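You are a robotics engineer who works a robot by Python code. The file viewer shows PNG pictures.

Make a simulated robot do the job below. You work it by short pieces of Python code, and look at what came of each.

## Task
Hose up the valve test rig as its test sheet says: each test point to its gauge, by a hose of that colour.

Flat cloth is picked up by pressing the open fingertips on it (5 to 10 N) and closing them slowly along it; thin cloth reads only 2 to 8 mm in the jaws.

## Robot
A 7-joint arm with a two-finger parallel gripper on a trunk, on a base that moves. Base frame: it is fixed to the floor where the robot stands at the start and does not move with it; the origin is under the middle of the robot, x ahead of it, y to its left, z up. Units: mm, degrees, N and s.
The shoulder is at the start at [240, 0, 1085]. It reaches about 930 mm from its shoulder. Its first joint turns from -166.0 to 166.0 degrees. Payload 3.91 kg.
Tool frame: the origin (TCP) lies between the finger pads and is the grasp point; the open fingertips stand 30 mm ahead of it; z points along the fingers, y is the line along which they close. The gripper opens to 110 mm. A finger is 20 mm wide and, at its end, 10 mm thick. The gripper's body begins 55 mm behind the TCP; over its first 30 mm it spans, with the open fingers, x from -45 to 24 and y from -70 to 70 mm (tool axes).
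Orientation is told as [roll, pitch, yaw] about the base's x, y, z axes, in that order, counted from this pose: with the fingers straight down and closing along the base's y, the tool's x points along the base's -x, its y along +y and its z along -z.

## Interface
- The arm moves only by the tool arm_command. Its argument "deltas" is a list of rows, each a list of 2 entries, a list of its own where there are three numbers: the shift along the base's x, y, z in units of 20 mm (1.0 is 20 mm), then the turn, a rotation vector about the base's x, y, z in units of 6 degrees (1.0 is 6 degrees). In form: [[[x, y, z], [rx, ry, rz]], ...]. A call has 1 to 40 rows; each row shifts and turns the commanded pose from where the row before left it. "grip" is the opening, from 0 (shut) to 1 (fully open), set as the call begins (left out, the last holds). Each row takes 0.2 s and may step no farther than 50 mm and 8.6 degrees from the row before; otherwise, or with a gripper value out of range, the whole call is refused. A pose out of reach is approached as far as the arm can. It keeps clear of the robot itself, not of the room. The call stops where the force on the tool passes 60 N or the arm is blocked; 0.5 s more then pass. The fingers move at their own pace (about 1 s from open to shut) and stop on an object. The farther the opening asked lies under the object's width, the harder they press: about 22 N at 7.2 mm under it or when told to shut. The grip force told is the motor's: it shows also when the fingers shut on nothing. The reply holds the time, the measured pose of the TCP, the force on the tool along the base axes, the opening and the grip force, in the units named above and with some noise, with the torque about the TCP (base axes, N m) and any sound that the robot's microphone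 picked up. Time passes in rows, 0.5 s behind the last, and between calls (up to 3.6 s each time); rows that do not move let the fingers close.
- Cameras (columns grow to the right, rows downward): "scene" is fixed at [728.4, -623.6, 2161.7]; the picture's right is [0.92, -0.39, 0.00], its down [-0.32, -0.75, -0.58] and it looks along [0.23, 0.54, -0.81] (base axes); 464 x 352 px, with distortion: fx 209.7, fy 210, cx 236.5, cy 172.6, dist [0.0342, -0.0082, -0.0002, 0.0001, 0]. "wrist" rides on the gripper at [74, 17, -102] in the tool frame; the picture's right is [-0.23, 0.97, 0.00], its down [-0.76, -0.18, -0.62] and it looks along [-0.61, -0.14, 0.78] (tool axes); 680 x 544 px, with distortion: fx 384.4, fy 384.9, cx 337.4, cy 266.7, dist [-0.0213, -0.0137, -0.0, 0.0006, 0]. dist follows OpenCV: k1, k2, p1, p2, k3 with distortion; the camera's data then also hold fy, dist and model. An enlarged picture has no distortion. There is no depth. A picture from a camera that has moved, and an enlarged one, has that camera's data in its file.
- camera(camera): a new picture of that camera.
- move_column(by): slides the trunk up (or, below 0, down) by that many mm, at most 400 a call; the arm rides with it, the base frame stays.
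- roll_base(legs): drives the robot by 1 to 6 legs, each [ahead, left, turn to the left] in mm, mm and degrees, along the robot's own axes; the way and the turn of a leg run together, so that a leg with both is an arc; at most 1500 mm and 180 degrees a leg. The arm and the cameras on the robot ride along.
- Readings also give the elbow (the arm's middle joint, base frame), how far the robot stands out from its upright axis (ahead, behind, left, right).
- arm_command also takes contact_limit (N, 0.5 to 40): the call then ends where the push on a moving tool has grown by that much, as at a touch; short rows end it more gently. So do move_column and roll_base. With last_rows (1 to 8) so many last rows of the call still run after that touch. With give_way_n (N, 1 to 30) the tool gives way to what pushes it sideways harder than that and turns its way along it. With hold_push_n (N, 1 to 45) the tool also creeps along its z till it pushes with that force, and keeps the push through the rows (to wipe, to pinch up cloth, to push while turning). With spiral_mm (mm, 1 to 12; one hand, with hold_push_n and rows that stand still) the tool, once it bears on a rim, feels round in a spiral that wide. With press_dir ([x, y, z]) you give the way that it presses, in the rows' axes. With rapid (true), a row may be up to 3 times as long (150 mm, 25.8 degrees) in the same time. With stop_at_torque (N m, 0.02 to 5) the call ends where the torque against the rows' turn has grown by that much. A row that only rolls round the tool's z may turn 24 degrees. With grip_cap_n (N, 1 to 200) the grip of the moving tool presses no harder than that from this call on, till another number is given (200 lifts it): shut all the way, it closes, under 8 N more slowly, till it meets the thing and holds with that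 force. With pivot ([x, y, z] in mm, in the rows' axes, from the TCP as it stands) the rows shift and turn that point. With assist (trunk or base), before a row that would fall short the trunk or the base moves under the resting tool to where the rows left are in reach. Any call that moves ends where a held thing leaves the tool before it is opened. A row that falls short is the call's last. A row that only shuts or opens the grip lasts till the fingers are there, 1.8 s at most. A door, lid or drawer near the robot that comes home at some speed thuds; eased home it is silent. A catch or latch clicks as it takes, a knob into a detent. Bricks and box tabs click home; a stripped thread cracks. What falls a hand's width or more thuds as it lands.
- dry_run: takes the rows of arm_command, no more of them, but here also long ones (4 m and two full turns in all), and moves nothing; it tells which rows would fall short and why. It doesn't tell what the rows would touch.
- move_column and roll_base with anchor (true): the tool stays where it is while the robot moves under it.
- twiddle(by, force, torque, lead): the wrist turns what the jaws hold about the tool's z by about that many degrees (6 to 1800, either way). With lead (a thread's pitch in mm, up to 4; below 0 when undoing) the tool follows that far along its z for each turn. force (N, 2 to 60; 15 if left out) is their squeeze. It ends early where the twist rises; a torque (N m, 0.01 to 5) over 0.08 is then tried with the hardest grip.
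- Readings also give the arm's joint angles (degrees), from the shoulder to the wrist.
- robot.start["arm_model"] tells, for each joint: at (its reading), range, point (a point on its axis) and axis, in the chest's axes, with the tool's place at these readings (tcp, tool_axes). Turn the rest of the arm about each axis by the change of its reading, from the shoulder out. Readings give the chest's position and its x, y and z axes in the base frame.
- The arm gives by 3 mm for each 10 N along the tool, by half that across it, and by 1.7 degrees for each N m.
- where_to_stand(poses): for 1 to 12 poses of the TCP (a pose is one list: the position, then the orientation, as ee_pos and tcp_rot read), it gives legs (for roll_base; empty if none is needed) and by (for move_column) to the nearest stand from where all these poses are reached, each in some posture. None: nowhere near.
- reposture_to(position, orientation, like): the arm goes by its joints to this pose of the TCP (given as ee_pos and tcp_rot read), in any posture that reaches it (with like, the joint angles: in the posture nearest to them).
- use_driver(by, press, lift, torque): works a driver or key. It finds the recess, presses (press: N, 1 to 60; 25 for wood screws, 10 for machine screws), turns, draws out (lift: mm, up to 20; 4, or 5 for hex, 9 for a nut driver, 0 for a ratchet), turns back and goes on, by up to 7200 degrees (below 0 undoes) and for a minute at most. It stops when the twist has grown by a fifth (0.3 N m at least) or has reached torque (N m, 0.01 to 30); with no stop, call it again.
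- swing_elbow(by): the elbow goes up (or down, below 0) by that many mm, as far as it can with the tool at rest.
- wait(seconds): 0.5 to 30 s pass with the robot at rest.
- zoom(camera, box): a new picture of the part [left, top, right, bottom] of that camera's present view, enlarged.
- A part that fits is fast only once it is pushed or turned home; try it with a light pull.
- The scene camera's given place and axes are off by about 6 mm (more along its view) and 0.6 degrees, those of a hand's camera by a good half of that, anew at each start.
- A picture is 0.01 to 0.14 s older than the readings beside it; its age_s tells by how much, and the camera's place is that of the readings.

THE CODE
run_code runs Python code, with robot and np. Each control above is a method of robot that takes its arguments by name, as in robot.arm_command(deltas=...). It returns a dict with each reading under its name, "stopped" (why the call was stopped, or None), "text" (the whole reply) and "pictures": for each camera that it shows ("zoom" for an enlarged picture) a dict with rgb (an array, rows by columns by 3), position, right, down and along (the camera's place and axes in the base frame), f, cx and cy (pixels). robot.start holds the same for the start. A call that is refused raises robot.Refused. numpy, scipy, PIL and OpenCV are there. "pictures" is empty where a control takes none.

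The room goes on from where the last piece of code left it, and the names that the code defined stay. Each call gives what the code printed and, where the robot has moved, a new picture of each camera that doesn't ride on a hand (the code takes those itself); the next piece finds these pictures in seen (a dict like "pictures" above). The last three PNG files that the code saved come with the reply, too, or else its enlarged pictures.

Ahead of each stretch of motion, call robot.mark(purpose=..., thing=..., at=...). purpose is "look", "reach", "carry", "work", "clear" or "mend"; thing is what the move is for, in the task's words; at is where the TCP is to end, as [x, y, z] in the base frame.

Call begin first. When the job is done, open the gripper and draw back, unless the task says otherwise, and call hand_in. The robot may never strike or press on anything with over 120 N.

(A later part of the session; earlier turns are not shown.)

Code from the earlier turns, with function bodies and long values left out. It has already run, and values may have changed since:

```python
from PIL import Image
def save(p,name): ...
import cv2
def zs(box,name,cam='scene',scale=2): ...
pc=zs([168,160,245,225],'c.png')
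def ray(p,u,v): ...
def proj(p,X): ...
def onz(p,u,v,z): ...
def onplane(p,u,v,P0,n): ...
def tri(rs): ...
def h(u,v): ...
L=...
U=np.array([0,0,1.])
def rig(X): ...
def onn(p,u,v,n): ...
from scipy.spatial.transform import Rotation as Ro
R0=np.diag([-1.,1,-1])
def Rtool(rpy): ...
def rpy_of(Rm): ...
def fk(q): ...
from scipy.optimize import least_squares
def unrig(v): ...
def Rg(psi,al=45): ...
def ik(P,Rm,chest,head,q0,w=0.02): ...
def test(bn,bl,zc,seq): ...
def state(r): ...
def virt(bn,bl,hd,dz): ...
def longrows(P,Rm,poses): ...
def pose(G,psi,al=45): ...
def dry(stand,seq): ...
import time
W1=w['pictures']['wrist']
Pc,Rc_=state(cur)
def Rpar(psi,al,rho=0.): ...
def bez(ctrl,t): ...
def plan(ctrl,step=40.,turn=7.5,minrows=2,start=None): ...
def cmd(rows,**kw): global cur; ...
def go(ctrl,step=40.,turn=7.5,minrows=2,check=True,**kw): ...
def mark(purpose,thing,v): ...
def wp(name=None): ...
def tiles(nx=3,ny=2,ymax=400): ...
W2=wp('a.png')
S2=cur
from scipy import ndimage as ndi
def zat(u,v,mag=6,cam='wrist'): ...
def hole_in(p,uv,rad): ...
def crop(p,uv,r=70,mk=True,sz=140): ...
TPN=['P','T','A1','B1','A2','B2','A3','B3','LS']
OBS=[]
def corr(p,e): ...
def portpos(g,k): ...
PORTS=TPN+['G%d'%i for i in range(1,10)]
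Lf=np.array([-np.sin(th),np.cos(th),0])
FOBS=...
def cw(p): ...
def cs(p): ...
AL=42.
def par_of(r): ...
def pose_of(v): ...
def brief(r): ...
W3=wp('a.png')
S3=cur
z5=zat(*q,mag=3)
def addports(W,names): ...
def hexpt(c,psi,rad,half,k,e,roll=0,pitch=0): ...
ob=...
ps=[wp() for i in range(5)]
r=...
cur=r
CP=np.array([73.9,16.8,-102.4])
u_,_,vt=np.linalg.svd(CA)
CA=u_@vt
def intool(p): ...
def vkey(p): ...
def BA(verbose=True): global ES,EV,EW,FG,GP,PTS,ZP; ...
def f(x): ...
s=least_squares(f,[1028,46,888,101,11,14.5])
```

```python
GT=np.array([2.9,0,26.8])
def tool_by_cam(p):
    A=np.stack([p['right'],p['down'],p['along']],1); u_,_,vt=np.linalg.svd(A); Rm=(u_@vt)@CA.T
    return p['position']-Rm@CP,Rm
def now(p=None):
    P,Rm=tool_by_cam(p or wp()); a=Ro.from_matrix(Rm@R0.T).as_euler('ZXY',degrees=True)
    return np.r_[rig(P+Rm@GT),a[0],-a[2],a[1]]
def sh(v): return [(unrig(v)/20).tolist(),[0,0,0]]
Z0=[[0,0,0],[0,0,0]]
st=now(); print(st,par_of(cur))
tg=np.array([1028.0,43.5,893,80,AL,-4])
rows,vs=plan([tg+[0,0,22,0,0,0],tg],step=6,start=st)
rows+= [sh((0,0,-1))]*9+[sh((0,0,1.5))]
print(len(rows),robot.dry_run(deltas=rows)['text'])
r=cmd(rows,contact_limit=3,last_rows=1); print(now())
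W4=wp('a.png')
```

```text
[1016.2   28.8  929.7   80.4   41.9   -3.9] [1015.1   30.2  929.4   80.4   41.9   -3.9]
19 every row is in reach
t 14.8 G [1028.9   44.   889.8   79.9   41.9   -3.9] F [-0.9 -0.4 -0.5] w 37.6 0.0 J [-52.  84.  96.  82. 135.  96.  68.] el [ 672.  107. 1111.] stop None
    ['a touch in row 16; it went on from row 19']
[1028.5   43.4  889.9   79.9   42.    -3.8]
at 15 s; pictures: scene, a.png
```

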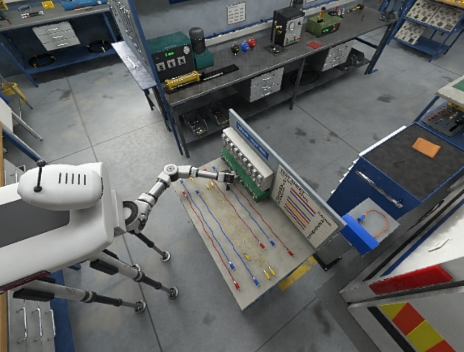

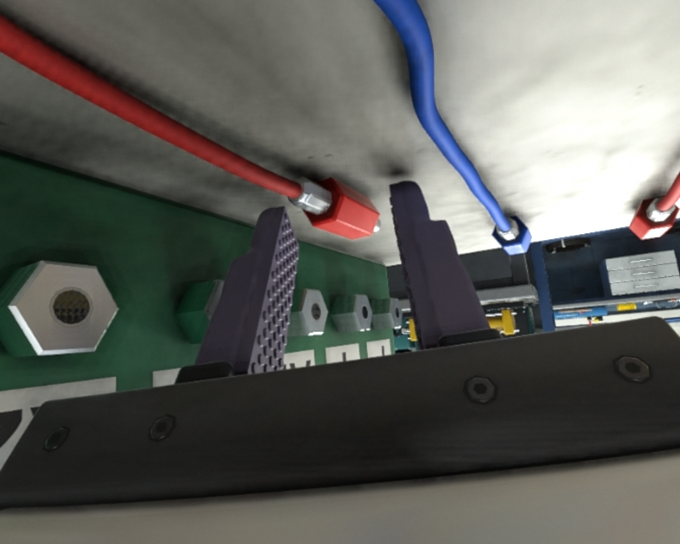

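```python
r=cmd([sh((0,0,-0.5)),sh((0,0,-0.5)),sh((0,0,-0.5)),Z0,Z0],grip=0); print(now())
W4=wp('a.png'); z6=zat(335,210,mag=4); save(z6,'b.png')
```

```text
t 16.3 G [1028.8   43.8  890.1   80.    42.    -3.9] F [-0.3  0.2  2.5] w 16.7 22.3 J [-52.  84.  96.  82. 135.  96.  68.] el [ 671.  109. 1111.] stop None
    ['mean force: [0.28, 0.51, 2.73]']
[1028.4   43.2  890.2   79.9   42.    -3.9]
at 16 s; pictures: scene, a.png, b.png
```

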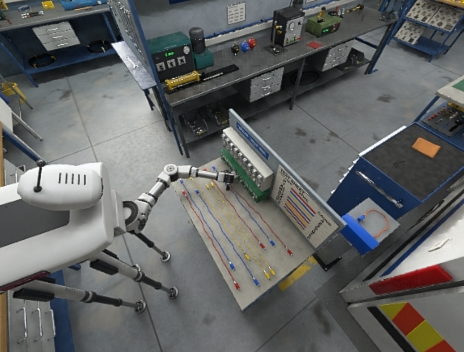

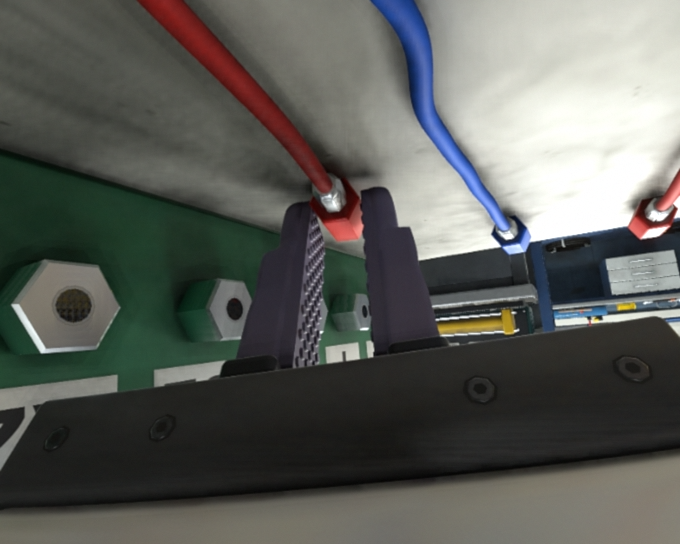

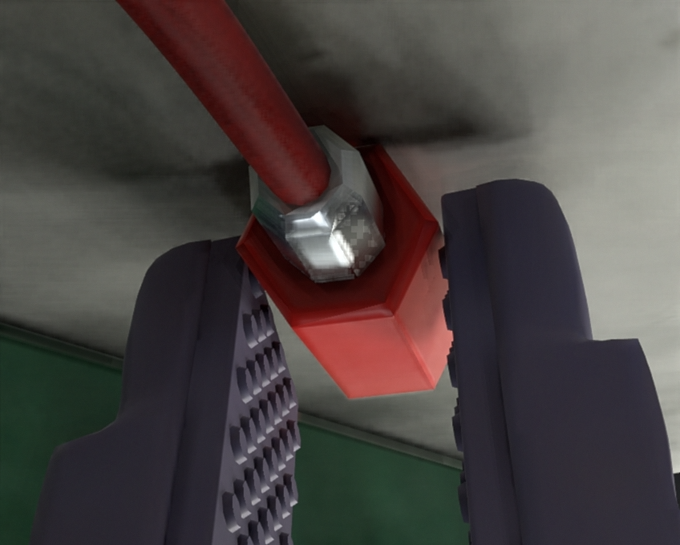

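```python
PSI=9.9
def prt(k): return rig(portpos(GP,k))
A=prt('A3'); print(A)
mark('carry','red hose to test point A3',(A[0]-14.5,A[1],A[2],PSI,AL))
def go(ctrl,step=40.,turn=7.5,minrows=2,start=None,extra=[],**kw):
    rows,vs=plan(ctrl,step,turn,minrows,start=now() if start is None else start); rows+=extra
    d=robot.dry_run(deltas=rows)
    if 'every row is in reach' not in d['text']: raise RuntimeError(d['text'])
    return cmd(rows,**kw)
go([(1015,38,955,76,AL,-2),(945,-110,965,12,AL),(A[0]-45,A[1],A[2]-6,PSI,AL)],step=28,turn=6.5)
W5=wp('a.png'); print(now(W5)); z7=zat(335,220,mag=5); save(z7,'b.png')
def scn(name='c.png',box=[185,150,315,290]): return zs(box,name)
pn=scn()
```

```text
[1060.  -136.6  922.4]
t 19.5 G [1014.6 -136.9  913.     9.9   41.9   -0.4] F [0.1 0.3 0.1] w 16.7 22.7 J [-60.  89.  98. 107. 133.  63. 110.] el [ 640.  150. 1140.] stop None
[1015.1 -137.5  914.7    9.9   42.1   -0.4]
at 20 s; pictures: scene, a.png, b.png, c.png
```

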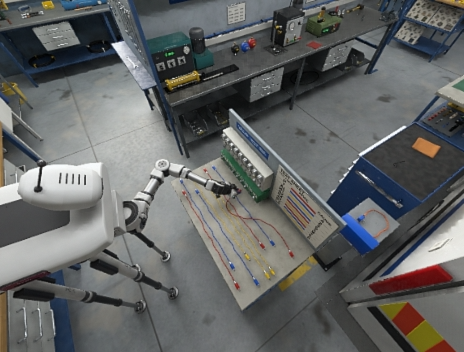

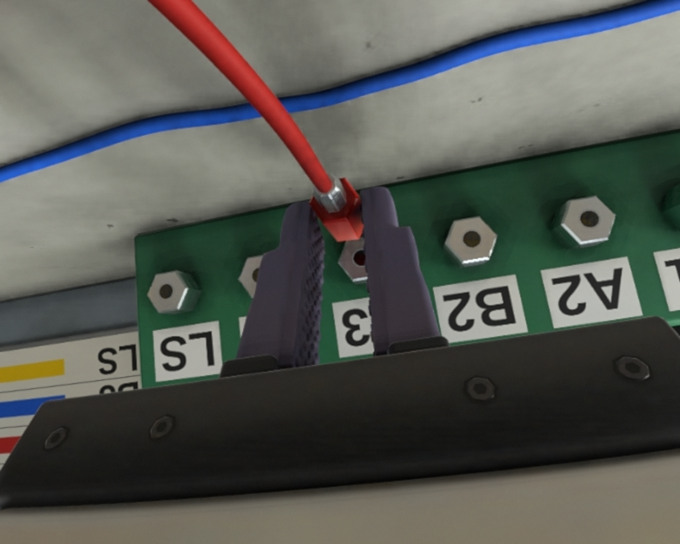

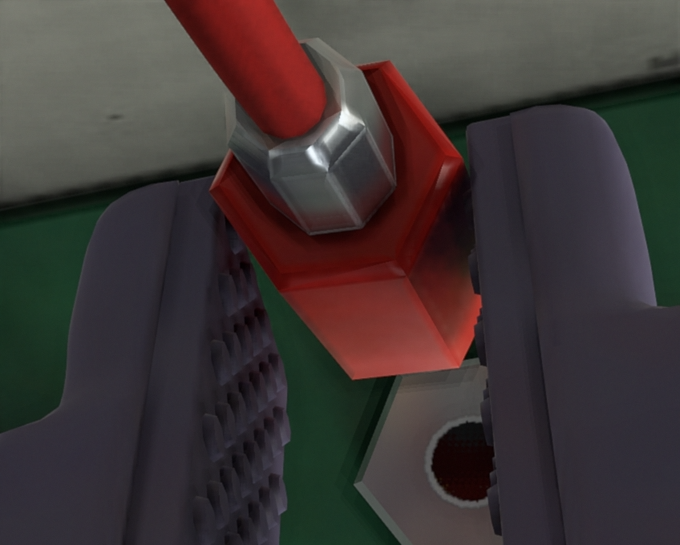

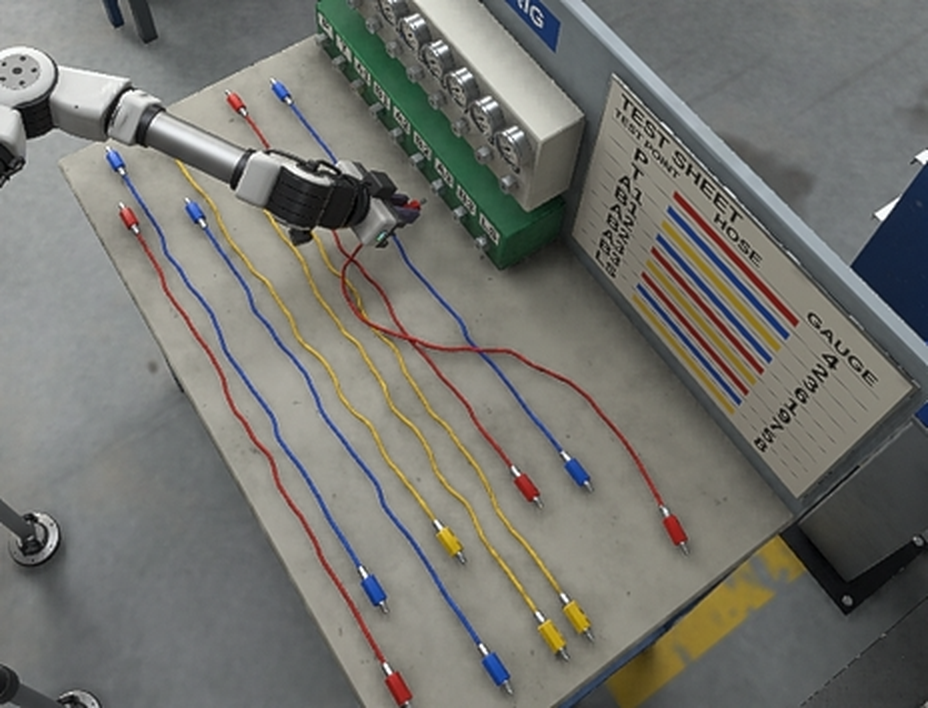

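```python
from scipy.spatial import ConvexHull
PR,PH=8.66,13.9
def cscore(rgb,col):
    a=cv2.GaussianBlur(rgb.astype(np.float32),(0,0),1.0); R_,G_,B_=a[...,0],a[...,1],a[...,2]; s=a.max(2)+12
    if col=='r': return (R_-np.maximum(G_,B_))/s
    if col=='b': return (B_-R_)/s-np.maximum(0,G_-B_)/s
    return (np.minimum(R_,G_*1.25)-B_)/s
def prot(x): return Ro.from_euler('ZYX',[x[3],-x[4],x[5]],degrees=True).as_matrix()
def prism(x,rad,a0,a1,n=6):
    an=np.arange(n)*2*np.pi/n
    loc=np.array([[e,rad*np.cos(a),rad*np.sin(a)] for e in (a0,a1) for a in an])
    return unrig(x[:3])+loc@prot(x).T
def hullmask(uv,shape,grow=0):
    m=np.zeros(shape[:2],np.uint8); cv2.fillConvexPoly(m,cv2.convexHull(np.round(uv).astype(np.int32)),1)
    return cv2.dilate(m,np.ones((2*grow+1,)*2,np.uint8)) if grow else m
def fitplug(q,col,x0,sig,ranges=(2.5,1.5,0.8,0.5,0.5),dims=False,occl=None,xp=None):
    """q corrected picture; x=(n,l,z,yaw,pitch,roll)"""
    sc=cscore(q['rgb'],col); x0=np.array(x0,float); xp=x0 if xp is None else np.array(xp,float); x=np.r_[x0,PR,PH]; sig=np.r_[sig,(1,1) if dims else (1e-3,1e-3)]
    ppm=q['f']/np.dot(unrig(x[:3])-q['position'],q['along']); H_,W_=sc.shape
    for rg in ranges:
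        uv=proj(q,prism(x,x[6],-x[7],x[7])); hv=ConvexHull(uv).vertices
        om=hullmask(proj(q,prism(x,5.2,-29,-14.5,8)),sc.shape,2) if np.dot(prot(x)[:,0],unrig(x[:3])-q['position'])>0 else np.zeros(sc.shape,np.uint8)
        if occl is not None: om=om|occl
        M=[]; ds=np.arange(-rg*ppm,rg*ppm+.1,0.5); w=max(2,0.3*ppm)
        for a,b in zip(hv,np.roll(hv,-1)):
            e=uv[b]-uv[a]; ln=np.linalg.norm(e); nr=np.array([e[1],-e[0]])/ln; k=int(ln/ppm/0.5)
            for t in (np.arange(k)+.5)/max(k,1):
                if min(t,1-t)*ln<0.6*ppm: continue
                p0=uv[a]+t*e
                if not(5<p0[0]<W_-5 and 5<p0[1]<H_-5) or om[int(p0[1]),int(p0[0])]: continue
                S=lambda d:ndi.map_coordinates(sc,[p0[1]+d*nr[1],p0[0]+d*nr[0]],order=1,mode='nearest')
                ins=(S(ds-w)+S(ds-w/2))/2; out=(S(ds+w)+S(ds+w/2))/2; g=(ins-out)*(out<0.6*ins)+0.5*(S(ds-1)-S(ds+1))
                i=g.argmax()
                if ins[i]-out[i]>0.18 and out[i]<0.6*ins[i] and 0<i<len(ds)-1: M.append((a,b,p0+ds[i]*nr))
        A_=np.array([m[0] for m in M],int); B_=np.array([m[1] for m in M],int); Pm=np.array([m[2] for m in M]).reshape(-1,2)
        def res(y):
            u=proj(q,prism(y,y[6],-y[7],y[7])); e=u[B_]-u[A_]; nr=np.stack([e[:,1],-e[:,0]],1)/np.linalg.norm(e,axis=1)[:,None]
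            return ((Pm-u[A_])*nr).sum(1)/ppm
        c=max(0.12,rg*0.25)
        def f(y):
            d=res(y); return np.r_[np.sign(d)*np.sqrt(np.log1p((d/c)**2))*c/0.25,(y-np.r_[xp,PR,PH])/sig]
        s=least_squares(f,x,x_scale=np.r_[1,1,1,3,3,3,1,1]); x=s.x
    d=res(x); im=q['rgb'].copy()
    for pts,cl in [(prism(x,x[6],-x[7],x[7]),(0,255,0))]:
        u=np.round(proj(q,pts)).astype(int)
        for i in range(6):
            for a,b in[(i,(i+1)%6),(6+i,6+(i+1)%6),(i,i+6)]: cv2.line(im,tuple(map(int,u[a])),tuple(map(int,u[b])),cl,1,cv2.LINE_AA)
    for m,dd in zip(Pm,d): cv2.circle(im,(int(m[0]),int(m[1])),2,(255,255,255) if abs(dd)<0.25 else (255,0,255),-1)
    for e in(-29,29):
        u=proj(q,unrig(x[:3])+e*prot(x)[:,0])[0]; cv2.drawMarker(im,(int(u[0]),int(u[1])),(0,255,255),cv2.MARKER_CROSS,14,1)
    return x,dict(n=len(d),good=int((abs(d)<0.25).sum()),rms=float(np.sqrt(np.mean(np.minimum(d*d,0.25)))),im=im,cost=s.cost)
def fingermask(q,w):
    P,Rm=tool_by_cam(dict(q,**q['raw'])) if 'raw' in q else None
    m=np.zeros(q['rgb'].shape[:2],np.uint8)
    pts=np.array([[sx*9.7,y,z] for sx in(-1,1) for y in (w/2+0.1,w/2+10) for z in (28.6,-30)])
    return m|hullmask(proj(q,P+pts@Rm.T),m.shape,2)
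def cw(p):
    q=corr(p,EW); q['raw']={k:p[k] for k in('position','right','down','along')}; return q
g=now(W5); q=cw(z7)
for dims in (False,True):
    x,inf=fitplug(q,'r',[g[0],g[1],g[2]-1.5,g[3],0,4],[3,1,2,3,5,15],dims=dims,occl=fingermask(q,cur['width']))
    with np.printoptions(precision=2): print(x,x[:3]-g[:3],{k:v for k,v in inf.items() if k!='im'})
    Image.fromarray(inf['im']).save('a.png' if not dims else 'b.png')
q=cw(z5); x5,inf=fitplug(q,'r',[1028,44,888.3,100.4,0,0],[3,3,1,3,.2,.5],dims=True); print(x5,{k:v for k,v in inf.items() if k!='im'}); Image.fromarray(inf['im']).save('c.png')
cr=addports(W5,['LS','B2','A2'])
```

```text
[1012.55 -136.67  915.14   10.03   -0.54    3.3     8.66   13.9 ] [-2.54  0.81  0.47] {'n': 70, 'good': 69, 'rms': 0.06874223962497261, 'cost': np.float64(2.6509304641325993)}
[1016.09 -137.09  913.92   10.41    0.17    3.33    8.95   13.67] [ 1.01  0.39 -0.76] {'n': 70, 'good': 69, 'rms': 0.061340067237318815, 'cost': np.float64(1.469610062906194)}
[1027.6   42.6  888.   101.    -0.     0.2    9.    13.8] {'n': 109, 'good': 107, 'rms': 0.08718813596485203, 'cost': np.float64(4.1611369060874575)}
LS pred [345.1 269.7] found [351.9 279.7] [47.9 54.1] mm [1.1 1.6]
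B2 pred [336.5 274.8] found [344.8 282.8] [50.9 55.2] mm [1.3 1.2]
A2 pred [345.2 275.7] found [354.6 283.9] [54.3 63.1] mm [1.6 1.3]
at 20 s; pictures: a.png, b.png, c.png
```

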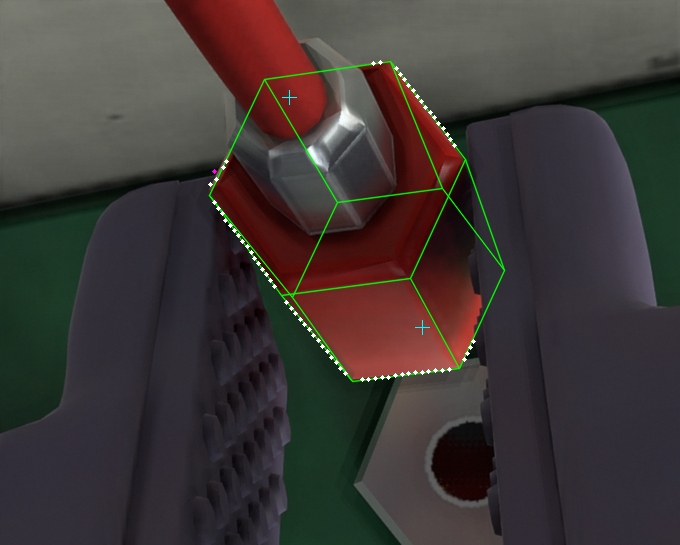

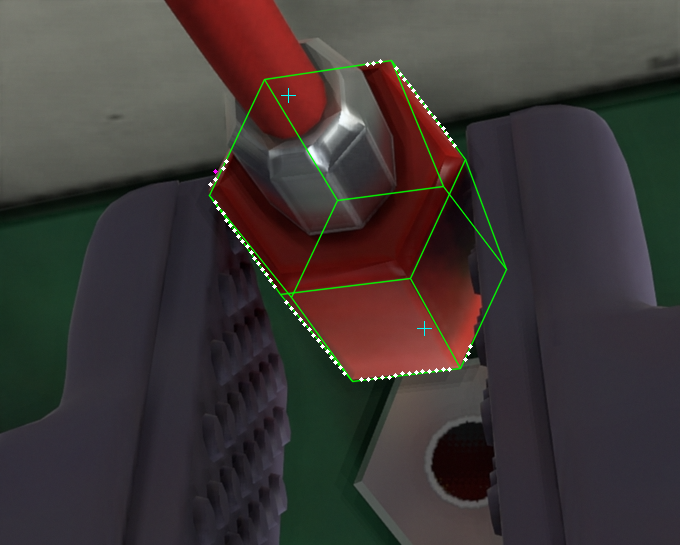

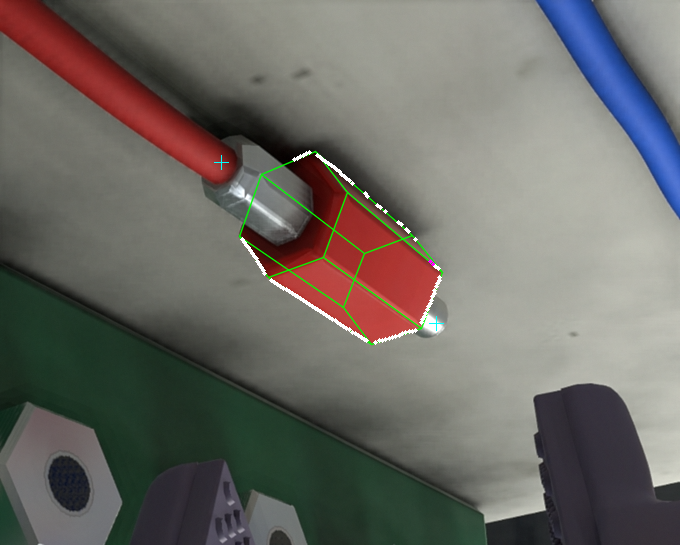

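```python
PR,PH=8.95,13.75
def viewoff(obs):
    def f(d): return np.r_[np.concatenate([(proj(cw(p),portpos(GP,k)+unrig(d))[0]-c)*np.linalg.norm(portpos(GP,k)-p['position'])/p['f']/0.15 for k,_,p,c in obs]),d/1.5]
    s=least_squares(f,np.zeros(3)); return s.x,s.fun[:-3]*0.15
print(viewoff(OBS[-3:]))
BA(False)
d,rs=viewoff(OBS[-3:]); print(d,rs)
q=cw(z7); x,inf=fitplug(q,'r',[g[0],g[1],g[2]-1,g[3],0,4],[3,1,2,3,5,15],occl=fingermask(q,cur['width']))
tip=x[:3]+29*rig(prot(x)[:,0]); hole=prt('A3')+d; print(x,tip,hole,hole-tip)
```

```text
(array([0.1, 0.9, 1.4]), array([-0. , -0.2, -0. ,  0.1,  0. ,  0.1]))
EW [-0.82 -3.2   3.38  0.18 -0.07 -0.39] [0.31 0.83 0.89 0.11 0.11 0.07]
ES [  0.06  -2.45 -26.28  -0.22   0.     0.52]
rig [   9.91 1060.17  -32.51  922.89 1089.95  -32.6  1045.74   51.91] [0.11 1.08 0.74 1.19 1.1  0.77 1.09 0.11]
zp 888.6385770086185 1.6509419842731314 finger [ 9.73  0.84 28.6 ] [0.15 0.25 1.26]
[[ 0.05 -0.4  -0.3   0.04 -0.04 -0.06]
 [-0.27 -0.19  0.4  -0.01  0.   -0.03]
 [ 0.17  0.3   0.2  -0.03  0.03  0.02]
 [ 0.43  1.4   0.45 -0.05  0.02 -0.02]
 [-0.67 -0.68  0.14  0.04 -0.03  0.05]]
w 0.032953477384914304
wr 0.12992219003530908
s 0.536678171921538
f 0.18001041243145688
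[0.1 0.6 0.9] [-0.  -0.2 -0.   0.1  0.   0.1]
[1016.2 -137.1  913.9   10.3    0.     3.3    8.9   13.7] [1045.2 -137.   913.9] [1060.1 -135.7  923.8] [14.8  1.2  9.9]
at 20 s; pictures: none, as the robot has not moved
```

```python
dl=hole-tip; e0=np.array([dl[0]-3,dl[1],dl[2],0,0,0])
mark('work','push the red plug into test point A3',g+np.r_[dl[0]+14.5,dl[1:],0,0,0])
rows,vs=plan([g+e0*[0.35,1,1,0,0,0],g+e0],step=5,start=g)
rows+=[sh((1.5,0,0))]*13
r=cmd(rows,contact_limit=5); g2=now(); print(g2,g2-g,len(rows))
z8=zat(335,220,mag=4); save(z8,'a.png')
def scz(X,name,mag=6):
    sp=cs(robot.start['pictures']['scene']) if False else cs(SC0)
    u,v=proj(sp,unrig(X))[0]; p=zat(u,v,mag,'scene'); Image.fromarray(p['rgb']).resize((696,531),Image.LANCZOS).save(name); return p
SC0=robot.camera(camera='scene')['pictures']['scene']
pn=scz(hole,'b.png')
```

```text
t 23.7 G [1041.5 -135.   924.9    9.6   41.8   -0.5] F [-1.  -1.4 -0.6] w 16.6 21.7 J [-57.  90.  97. 101. 129.  61. 114.] el [ 651.  135. 1146.] stop stopped in row 18: the force on the tool changed by as much as was asked; the commanded pose now lies on the row's line, as far along as the tool got
    ['heard: snap', "stopped in row 18: the force on the tool changed by as much as was asked; the commanded pose now lies on the row's line, as far along as the tool got"]
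[1041.2 -135.8  923.3    9.6   41.8   -0.6] [26.1  1.7  8.6 -0.3 -0.4 -0.1] 19
at 24 s; pictures: scene, a.png, b.png
```

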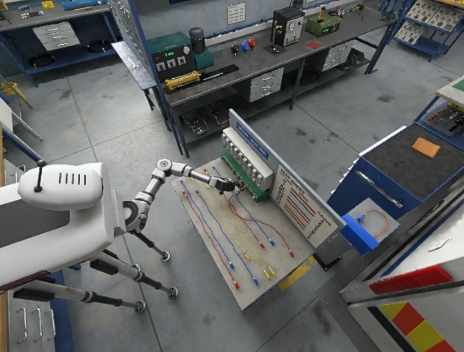

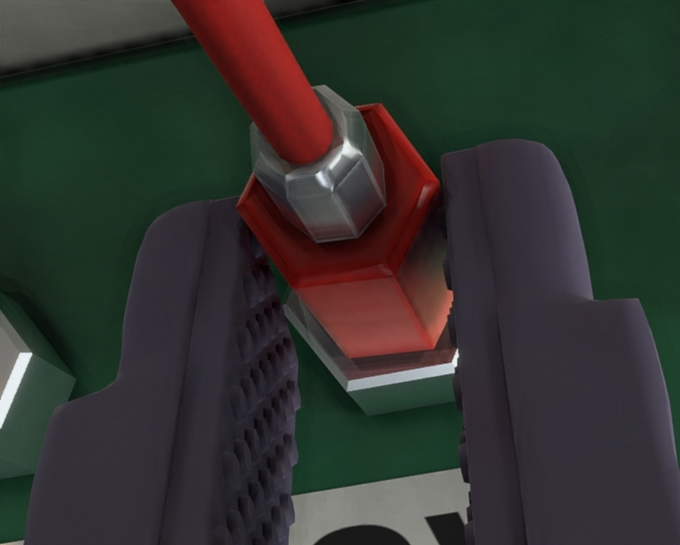

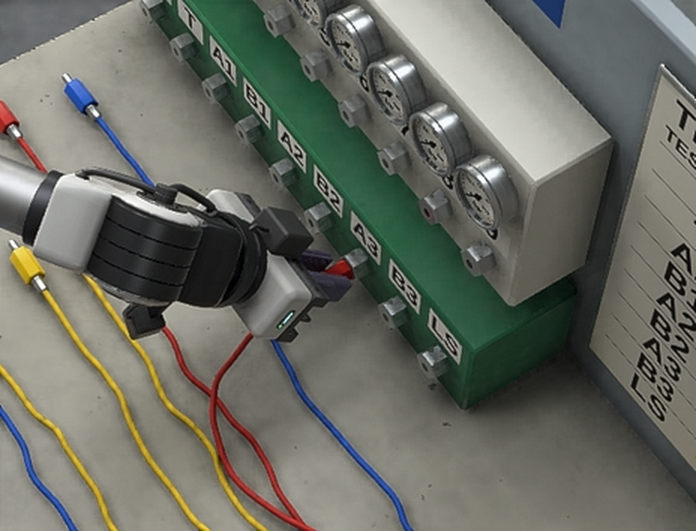

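```python
r=cmd([sh((0.8,0,0))]*7,contact_limit=10); g3=now(); print(g3,g3-g)
z8=zat(335,220,mag=4); q=cw(z8); x2,inf=fitplug(q,'r',[g3[0]+1,g3[1],g3[2]-1,g3[3],0,4],[3,1,2,3,5,15],occl=fingermask(q,cur['width'])); print(x2,x2[:3]-g3[:3])
Image.fromarray(inf['im']).save('a.png')
```

```text
t 25.5 G [1041.5 -135.   924.9    9.9   41.6   -0.2] F [-1.1 -1.3 -1.2] w 16.6 22.4 J [-57.  90.  97. 101. 129.  61. 113.] el [ 652.  136. 1146.] stop stopped in row 6: the force on the tool changed by as much as was asked; the commanded pose now lies on the row's line, as far along as the tool got
    ["stopped in row 6: the force on the tool changed by as much as was asked; the commanded pose now lies on the row's line, as far along as the tool got"]
[1042.6 -135.9  922.9    9.9   41.7   -0.1] [27.5  1.6  8.2 -0.  -0.5  0.3]
[1044.2 -136.5  922.7    5.9    5.1    2.2    8.9   13.7] [ 1.6 -0.6 -0.2]
at 25 s; pictures: scene, a.png
```

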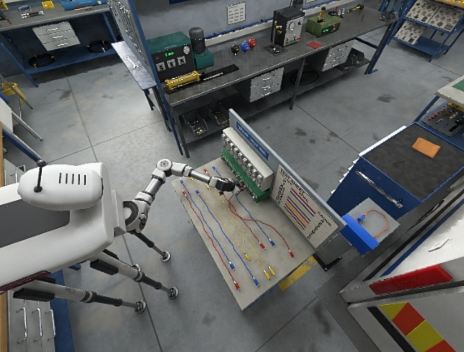

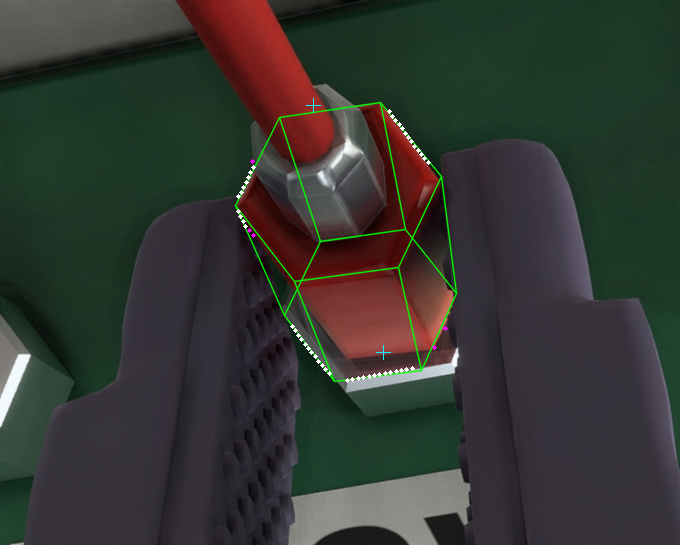

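```python
r=cmd([sh((-0.8,0,0))]*6,contact_limit=3.5); g4=now(); print(g4,g4-g)
z8=zat(335,220,mag=4); save(z8,'a.png')
```

```text
t 26.7 G [1041.6 -135.   924.9    9.8   41.7   -0.3] F [ 0.2 -0.2 -1. ] w 16.6 21.7 J [-57.  90.  98. 101. 129.  61. 113.] el [ 652.  136. 1146.] stop stopped in row 3: the force on the tool changed by as much as was asked; the commanded pose now lies on the row's line, as far along as the tool got
    ["stopped in row 3: the force on the tool changed by as much as was asked; the commanded pose now lies on the row's line, as far along as the tool got"]
[1042.6 -135.8  922.9    9.9   41.7   -0.1] [27.5  1.6  8.2 -0.  -0.5  0.3]
at 27 s; pictures: scene, a.png
```

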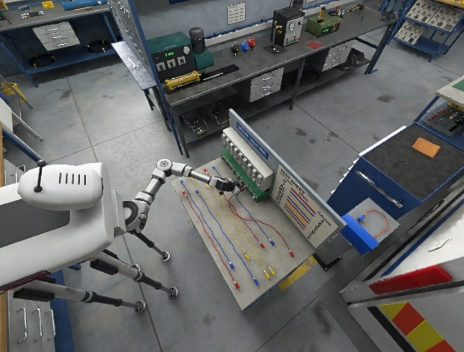

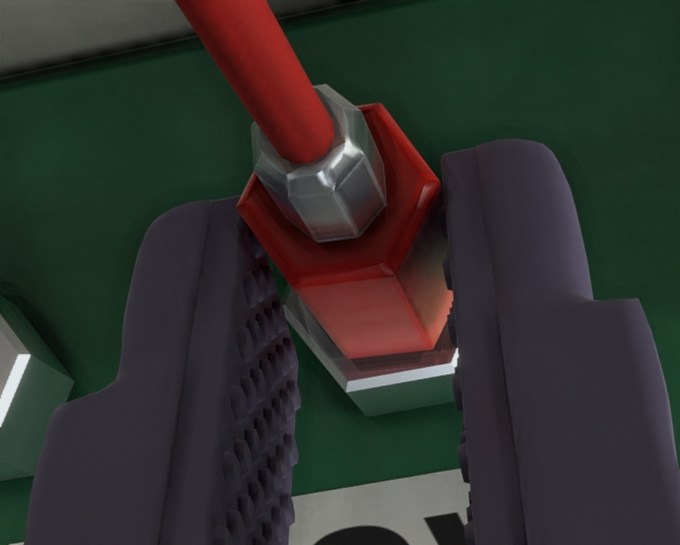

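```python
COL={'h1':'r','h2':'b','h3':'b','h4':'y','h5':'y','h6':'y','h7':'r','h8':'b','h9':'r'}
CN={'r':'red','b':'blue','y':'yellow'}
def plugguess(k):
    t=rig(PTS[k+'Lt']); a,b=[onz(cs(pc),*h(*q),ZP) for q in L[[n for n in L if n.startswith(k)][0]]]
    ps=np.degrees(np.arctan2(*(a-b)[1::-1])); return np.r_[t-29*rig([np.cos(np.radians(ps)),np.sin(np.radians(ps)),0]),ps]
def hd(psi): return rig([np.cos(np.radians(psi)),np.sin(np.radians(psi)),0])
def hover_of(pg): return np.r_[pg[:3]-14*hd(pg[3])+[0,0,34],pg[3],AL,0]
def leave_to(pg,thing,op=26,zt=985,mids=None):
    g=now(); hv=hover_of(pg)
    mark('clear',thing[0],g+[-25,0,30,0,0,0])
    c=[g+[-35,0,55,0,0,0]]+(mids if mids is not None else [np.r_[hv[:3]-30*hd(pg[3]),hv[3:]]*[1,1,0,1,1,1]+[0,0,zt,0,0,0]])+[hv]
    rows,vs=plan(c,step=36,turn=7.8,start=g)
    d=robot.dry_run(deltas=rows)
    if 'every row is in reach' not in d['text']: raise RuntimeError(d['text'])
    cmd([Z0],grip=op/110)
    mark('reach',thing[1],np.r_[pg,AL])
    return cmd(rows)
def seeplug(pg,col,name='a.png',sig=(3,3,1,4,.5,1)):
    W=wp(); g=now(W); q=cw(zat(*proj(cw(W),unrig(pg[:3]))[0],mag=3.5)); best=None
    for dn,dl in[(0,0),(2,0),(-2,0),(0,2),(0,-2),(0,5),(0,-5)]:
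        x,inf=fitplug(q,col,np.r_[pg[:3]+[dn,dl,0],pg[3],0,0],sig,xp=np.r_[pg[:4],0,0])
        if best is None or inf['good']>best[1]['good']: best=(x,inf)
        if inf['good']>80 and inf['good']>0.92*inf['n']: break
    x,inf=best; print('plug',x[:6],'guess',pg,{k:round(v,2) for k,v in inf.items() if k!='im'})
    Image.fromarray(np.hstack([cv2.resize(W['rgb'],(510,408),interpolation=cv2.INTER_AREA),cv2.resize(inf['im'],(510,408),interpolation=cv2.INTER_AREA)])).save(name)
    return x,inf,g
pg5=plugguess('h5'); print(pg5)
leave_to(pg5,('red plug in test point A3','yellow hose for LS'))
xp_,inf,g=seeplug(pg5,'y')
pn=scn('b.png')
```

```text
[858.   25.3 888.6  98.4]
t 27.4 G [1041.1 -133.2  925.3   10.    42.1   -0.4] F [-0.6  0.2 -0.1] w 25.6 0.1 J [-58.  90.  97. 102. 130.  61. 113.] el [ 652.  142. 1148.] stop None
    ['mean force: [0.88, -1.34, -0.85]']
t 30.6 G [857.6  14.8 924.7  98.6  42.2  -0.2] F [-0.  -0.6 -0.2] w 25.6 0.2 J [-56. 106. 110. 109. 102. 102.  30.] el [ 648.  124. 1240.] stop None
plug [857.8  24.9 887.5  99.8   0.    0.1] guess [858.   25.3 888.6  98.4] {'n': 116, 'good': 116, 'rms': 0.05, 'cost': np.float64(2.54)}
at 31 s; pictures: scene, a.png, b.png
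```

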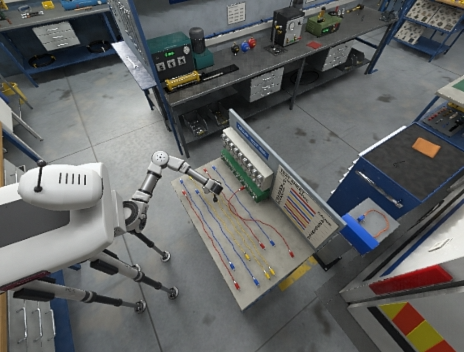

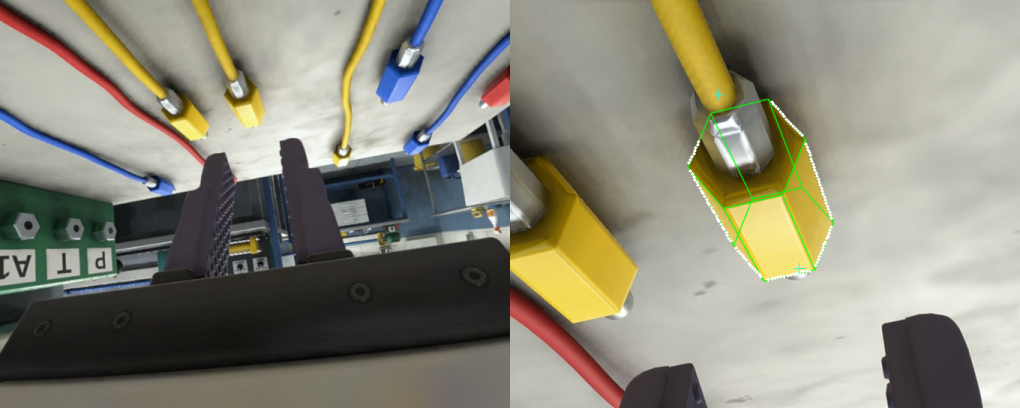

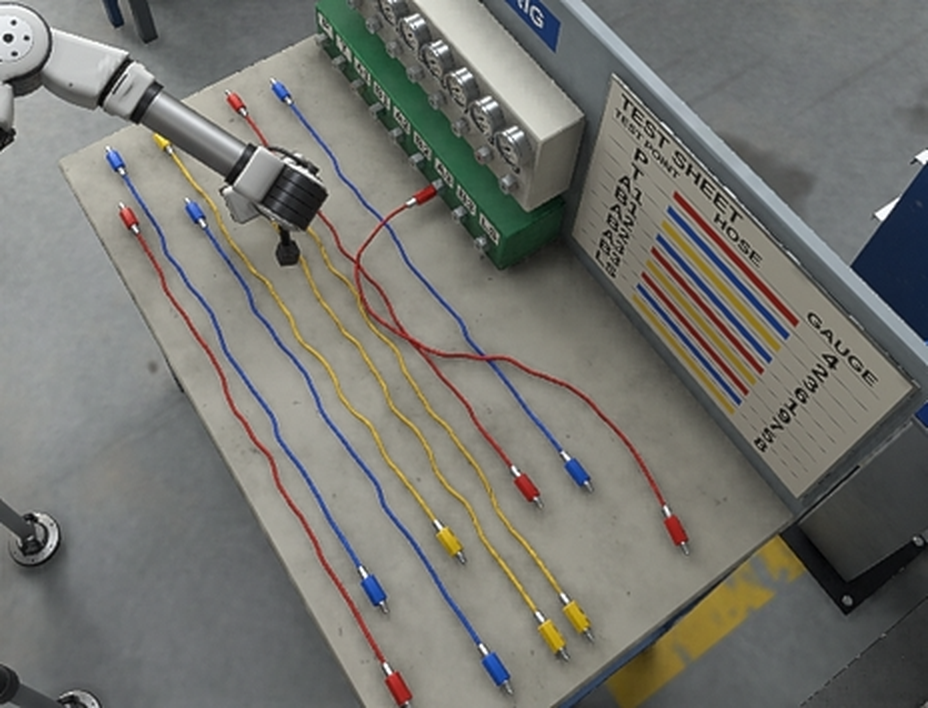

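```python
def take(x,g,dz=-0.7,al=None):
    tg=np.r_[x[:3]+[0,0,dz]-0.5*hd(x[3]),x[3],al or AL,0]
    rows,vs=plan([tg+[0,0,20,0,0,0],tg],step=7,start=g)
    r=cmd(rows,contact_limit=4); g1=now(); print('   down',g1-tg)
    if r['stopped'] and g1[2]-tg[2]>2.5: raise RuntimeError('touched early')
    r=cmd([Z0],grip=0)
    if not 14<r['width']<18.6: raise RuntimeError('width %s'%r['width'])
    return r
def pre(k): A=prt(k); return np.r_[A[0]-45,A[1],A[2]-5,PSI,AL,0]
def carry(k,mids,thing,step=32):
    A=prt(k); mark('carry',thing,(A[0]-17,A[1],A[2],PSI,AL))
    return go(list(mids)+[pre(k)],step=step,turn=7)
def seeport(k,col,name='a.png',skip=()):
    W=wp(); g=now(W); q=cw(zat(335,222,mag=5)); best=None
    for dz,ro in[(0,0),(1.5,0),(-1.5,0),(0,30),(1.5,30),(0,15),(0,-15)]:
        x,inf=fitplug(q,col,[g[0]+1,g[1]+0.3,g[2]+dz,g[3],0,ro],[3,1,2,2,5,15],occl=fingermask(q,cur['width']))
        if best is None or inf['good']-0.5*inf['cost']>best[1]['good']-0.5*best[1]['cost']: best=(x,inf)
    x,inf=best; obs=[]; cr=[]
    row=TPN if k in TPN else PORTS[9:]
    fm=None
    for kk in row:
        if kk in USED or kk in skip: continue
        X=portpos(GP,kk); u=proj(cw(W),X)[0]; dist=np.linalg.norm(X-W['position'])
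        if not(25<u[0]<655 and 20<u[1]<330) or 232<u[0]<425: continue
        p=zat(*u,mag=float(np.clip(dist/60,2,6))); q2=proj(cw(p),X)[0]
        try: c,e,lh=hole_in(p,q2,3.6*p['f']/dist)
        except Exception as ex: continue
        dia=max(e)*np.dot(X-p['position'],p['along'])/p['f']
        if 7.2<dia<9.6 and min(e)/max(e)>0.7: obs.append((kk,'w',p,c)); cr.append(crop(p,c,sz=102))
    d,rs=viewoff(obs) if obs else (np.zeros(3),[])
    tip=x[:3]+29*rig(prot(x)[:,0]); hole=prt(k)+d
    print('in hand',x[:3]-g[:3],x[3:6],{k:round(v,2) for k,v in inf.items() if k!='im'},'holes',[o[0] for o in obs],'off',d,'res',np.abs(rs).max() if len(rs) else None,'\n  hole-tip',hole-tip)
    im=inf['im']; an=np.linspace(0,2*np.pi,24)
    for u in proj(q,unrig(hole)+4*(np.cos(an)[:,None]*Lf+np.sin(an)[:,None]*U)): cv2.circle(im,(int(u[0]),int(u[1])),2,(0,255,255),-1)
    col_=np.vstack((cr+[np.zeros((102,102,3),np.uint8)]*4)[:4])
    Image.fromarray(np.hstack([cv2.resize(W['rgb'],(510,408),interpolation=cv2.INTER_AREA),cv2.resize(im,(510,408),interpolation=cv2.INTER_AREA),col_])).save(name)
    return dict(x=x,g=g,hole=hole,tip=tip,obs=obs,inf=inf,rs=rs)
USED={'A3'}
take(xp_,g)
carry('LS',[(858,20,965,96,AL),(850,-200,990,25,AL),(930,-240,940,PSI,AL)],'yellow hose to test point LS')
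m=seeport('LS','y'); pn=scn('b.png')
```

```text
t 32.7 G [858.5  24.6 886.9 100.   41.9  -0. ] F [1.2 0.9 1.1] w 25.6 0.2 J [-55. 103. 114. 107. 105. 100.  29.] el [ 654.  128. 1219.] stop None
   down [ 1.1 -2.  -0.1  0.3 -0.  -0. ]
t 33.4 G [858.3  24.4 887.  100.   42.2   0. ] F [-0.3 -0.6  3.1] w 16.5 21.7 J [-55. 103. 114. 107. 105. 100.  29.] el [ 654.  128. 1219.] stop None
    ['mean force: [-0.15, -0.1, 3.26]']
t 37.2 G [1015.7 -237.7  918.1   10.    41.9    0.4] F [-0.8  0.5 -1.2] w 16.5 22.2 J [-42. 103. 109. 103. 127.  60.  92.] el [ 699.   57. 1218.] stop None
in hand [-0.8  0.4  2.1] [10.4  0.1  0.7] {'n': 65, 'good': 65, 'rms': 0.04, 'cost': np.float64(2.68)} holes ['B3'] off [-0.2  0.4 -0.5] res 0.005131856985470664 
  hole-tip [15.2 -0.6  1.9]
at 39 s; pictures: scene, a.png, b.png
```

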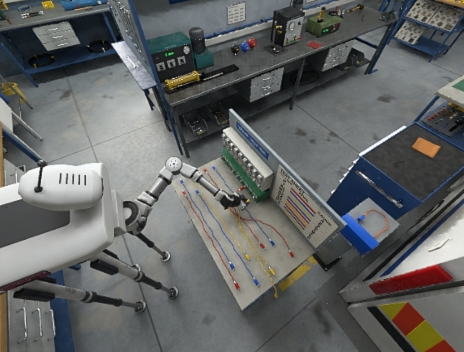

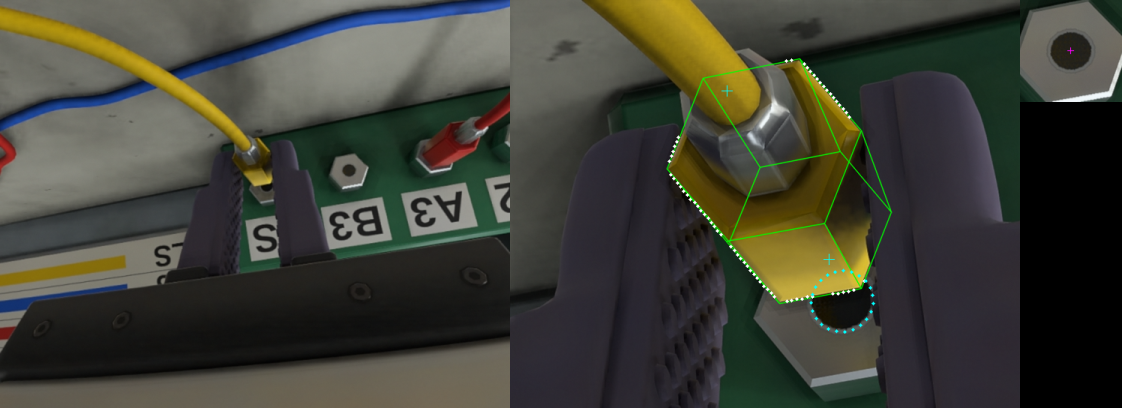

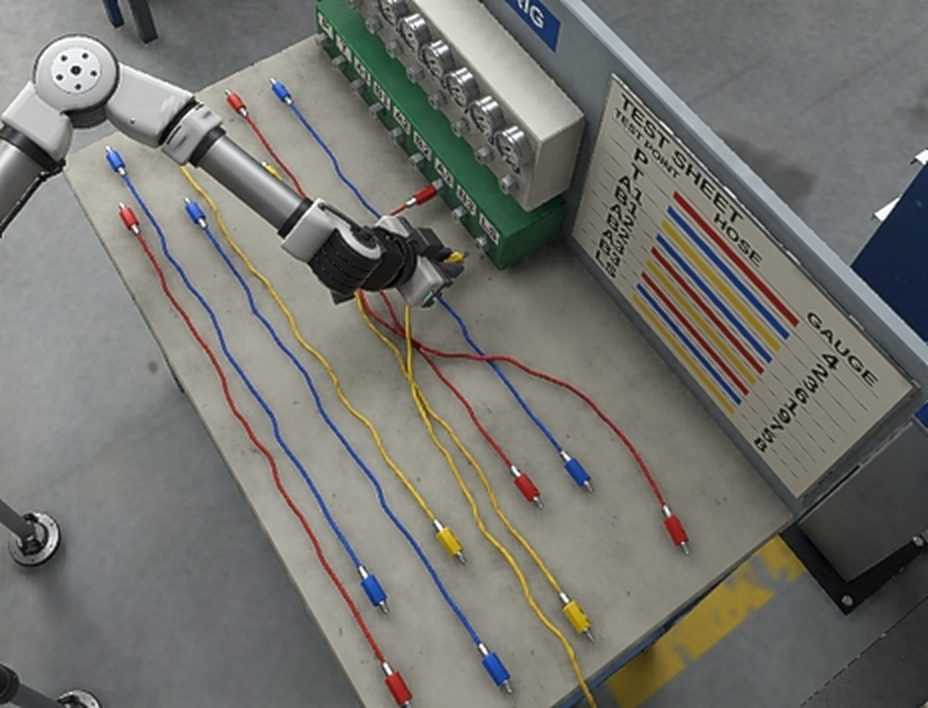

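```python
pn=zs([225,235,305,315],'a.png')
print(rig(onz(cs(pn),*h(464,354),881)))
```

```text
[ 850.2 -653.6  881. ]
at 39 s; pictures: a.png
```

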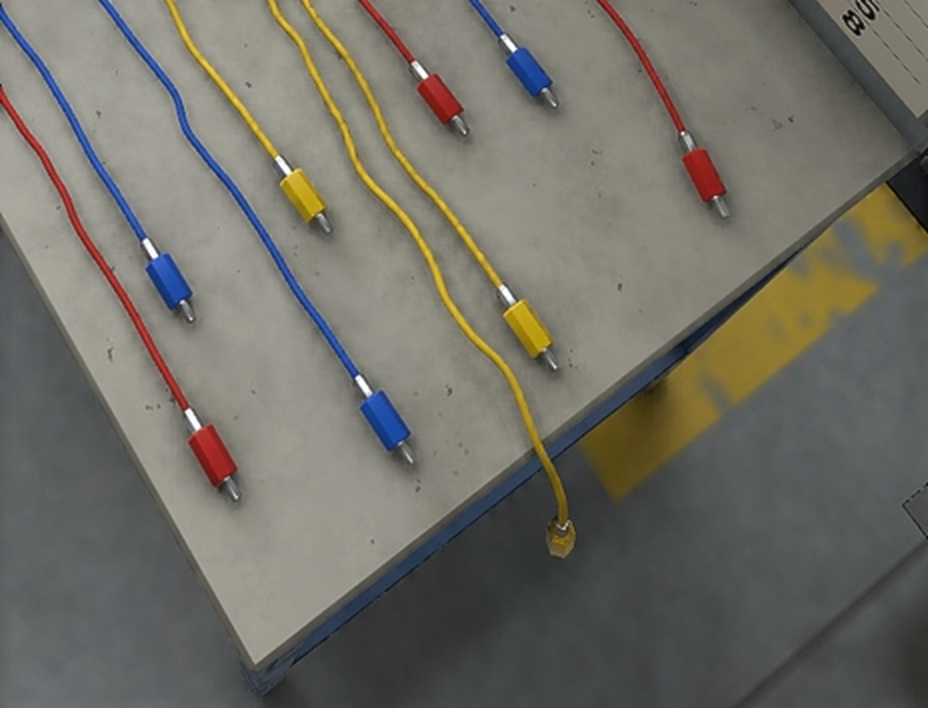

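```python
from scipy.linalg import solve
NS=25; SL=630/NS; ZT=880.5; EDGE=(655,-718,225)
def rod0(Lc,Rc):
    # nodes: L body centre, L ferrule end ... R ferrule end, R body centre
    Lc=np.array(Lc,float); Rc=np.array(Rc,float); d=(Rc-Lc)/np.linalg.norm(Rc-Lc)
    s=np.r_[0,29+SL*np.arange(NS+1),58+630]; X=Lc+s[:,None]*d; X[:,2]=ZT+2.7; X[[0,1,-2,-1],2]=ZT+7.8; return X
def rodsim(X,path,lg=56,mu=0.4,wp_=120,held=0,fixed=None,sub=4):
    X=X.copy(); n=len(X); l0=np.r_[29,[SL]*NS,29]; EI=lg**3
    w=np.r_[wp_,SL/2,[SL]*(NS-1),SL/2,wp_]; rad=np.r_[7.8,2.7*np.ones(NS+1),7.8]
    D=np.zeros((n-2,n))
    for i in range(n-2): D[i,i:i+3]=np.array([1/l0[i],-1/l0[i]-1/l0[i+1],1/l0[i+1]])
    kb=EI/SL*np.r_[2,np.ones(n-4),2]; KB=D.T@(kb[:,None]*D); KB3=np.kron(KB,np.eye(3)); ks=300.; kc=100.; out=[]
    hi=[0,1] if held==0 else [n-1,n-2]; fx=hi+([] if not fixed else ([n-1,n-2] if held==0 else [0,1]))
    fr=np.array([i for i in range(n) if i not in fx]); f3=(fr[:,None]*3+np.arange(3)).ravel(); Nf=w.copy()*(X[:,2]<ZT+rad+0.5)
    pp=[a+(b-a)*t for a,b in zip(path,path[1:]) for t in (np.arange(sub)+1)/sub]
    def ground(X):
        over=np.maximum(np.maximum(EDGE[0]-X[:,0],EDGE[1]-X[:,1]),X[:,1]-EDGE[2]); return ZT+rad-np.maximum(over,0)**2/6
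    for v in pp:
        Xo=X.copy(); X[hi[0]]=v[:3]; X[hi[1]]=v[:3]-29*hd(v[3]); gz=ground(X)
        def E(Y):
            e=np.diff(Y,axis=0); return ks/2*((np.linalg.norm(e,axis=1)-l0)**2).sum()+.5*np.sum(Y*(KB@Y-0))*0+.5*(kb[:,None]*(D@Y)**2).sum()+w@Y[:,2]+kc/2*(np.maximum(gz-Y[:,2],0)**2).sum()+(mu*Nf*np.sqrt(((Y-Xo)[:,:2]**2).sum(1)+.01)).sum()+.01*((Y-Xo)**2).sum()
        for it in range(40):
            e=np.diff(X,axis=0); ln=np.linalg.norm(e,axis=1); t=e/ln[:,None]; T_=ks*(ln-l0)
            G=KB@X+.02*(X-Xo); G[1:]+=T_[:,None]*t; G[:-1]-=T_[:,None]*t; pen=np.maximum(gz-X[:,2],0); G[:,2]+=w-kc*pen
            sl=np.sqrt(((X-Xo)[:,:2]**2).sum(1)+.01); G[:,:2]+=(mu*Nf/sl)[:,None]*(X-Xo)[:,:2]
            H=KB3.copy(); dg=np.stack([mu*Nf/sl,mu*Nf/sl,kc*(gz-X[:,2]>-0.05)],1).ravel()+.02; H[np.diag_indices(3*n)]+=dg
            Kb=ks*t[:,:,None]*t[:,None,:]+(np.maximum(T_,0)/ln)[:,None,None]*np.eye(3); H4=H.reshape(n,3,n,3); ii=np.arange(n-1)
            H4[ii,:,ii,:]+=Kb; H4[ii+1,:,ii+1,:]+=Kb; H4[ii,:,ii+1,:]-=Kb; H4[ii+1,:,ii,:]-=Kb
            st_=np.zeros(3*n); st_[f3]=-solve(H[np.ix_(f3,f3)],G.ravel()[f3],assume_a='pos',check_finite=False); st_=st_.reshape(n,3); e0=E(X); a=1
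            while E(X+a*st_)>e0 and a>1e-3: a/=2
            X=X+a*st_
            if it%5==4: Nf=0.5*Nf+0.5*kc*np.maximum(gz-X[:,2],0)
            if np.abs(st_).max()<0.02 and it>5: break
        out.append(X.copy())
    return out
def pathof(start,ctrl,n=16): c=[np.r_[x,np.zeros(6-len(x))] for x in [start]+list(ctrl)]; return [bez(c,t) for t in np.linspace(0,1,n+1)]
def draw(rods,name,pic=None,cols=None):
    im=np.full((560,1000,3),255,np.uint8); f_=lambda X:np.stack([250-X[:,1]*0.9,(1180-X[:,0])*0.9],1).astype(np.int32)
    cv2.polylines(im,[f_(np.array([[655,225],[655,-718],[1175,-718],[1175,225.]]))],True,(0,0,0),1)
    cv2.polylines(im,[f_(np.array([[1076,205],[1076,-270],[1175,-270],[1175,205.]]))],True,(0,128,0),1)
    for i,X in enumerate(rods): cv2.polylines(im,[f_(X)],False,(cols or [(255,0,0),(0,150,0),(0,0,255),(200,150,0),(150,0,150),(0,170,170)]*9)[i],2,cv2.LINE_AA)
    Image.fromarray(im).save(name)
p9=pathof((1028,44,889,100,AL),[(1028,44,889,80,AL)],2)+pathof((1028,44,889,80,AL),[(1015,38,955,76,AL),(945,-110,965,12,AL),(1015,-137,915,PSI,AL)])+pathof((1015,-137,915,PSI),[(1043,-136,923,PSI)],2)
p5=pathof((858,25,888,100,AL),[(858,20,965,96,AL),(850,-200,990,25,AL),(930,-240,940,PSI,AL),(1015,-238,920,PSI,AL)])
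ps_=robot.zoom(camera='scene',box=[185,150,325,310])['pictures']['zoom']; im=cv2.resize(ps_['rgb'],None,fx=2,fy=2,interpolation=cv2.INTER_CUBIC)
t0=time.time()
for (lg,mu),cl in zip([(56,.2),(56,.4),(75,.2),(75,.4),(95,.4),(95,.8)],[(255,0,255),(0,255,0),(0,255,255),(255,255,255),(0,0,0),(255,128,0)]):
    a=rodsim(rod0((1028,44,888),(1044,-642,888)),p9,lg,mu)[-1]; b=rodsim(rod0((858,25,888),(855,-662,888)),p5,lg,mu)[-1]
    print(lg,mu,a[-1],a[:,0].min().round(),b[-1],b[:,0].min().round(),round(time.time()-t0))
    for X in(a,b): cv2.polylines(im,[(proj(cs(ps_),np.array([unrig(x) for x in X]))*2).astype(np.int32)],False,cl,1,cv2.LINE_AA)
Image.fromarray(im).save('a.png')
```

```text
56 0.2 [1044.1 -644.8  887. ] 923.0 [ 855. -677.  887.] 792.0 3
56 0.4 [1044.  -643.6  887. ] 950.0 [ 855. -665.  887.] 826.0 5
75 0.2 [1042.7 -650.5  886.9] 903.0 [ 844.5 -725.8  878. ] 801.0 8
75 0.4 [1044.1 -645.   886.9] 923.0 [ 855.2 -672.3  886.9] 791.0 10
95 0.4 [1043.  -649.   886.9] 906.0 [ 849.4 -706.3  886.9] 790.0 13
95 0.8 [1044.1 -644.1  886.9] 933.0 [ 855.1 -666.3  886.9] 823.0 14
at 39 s; pictures: a.png
```

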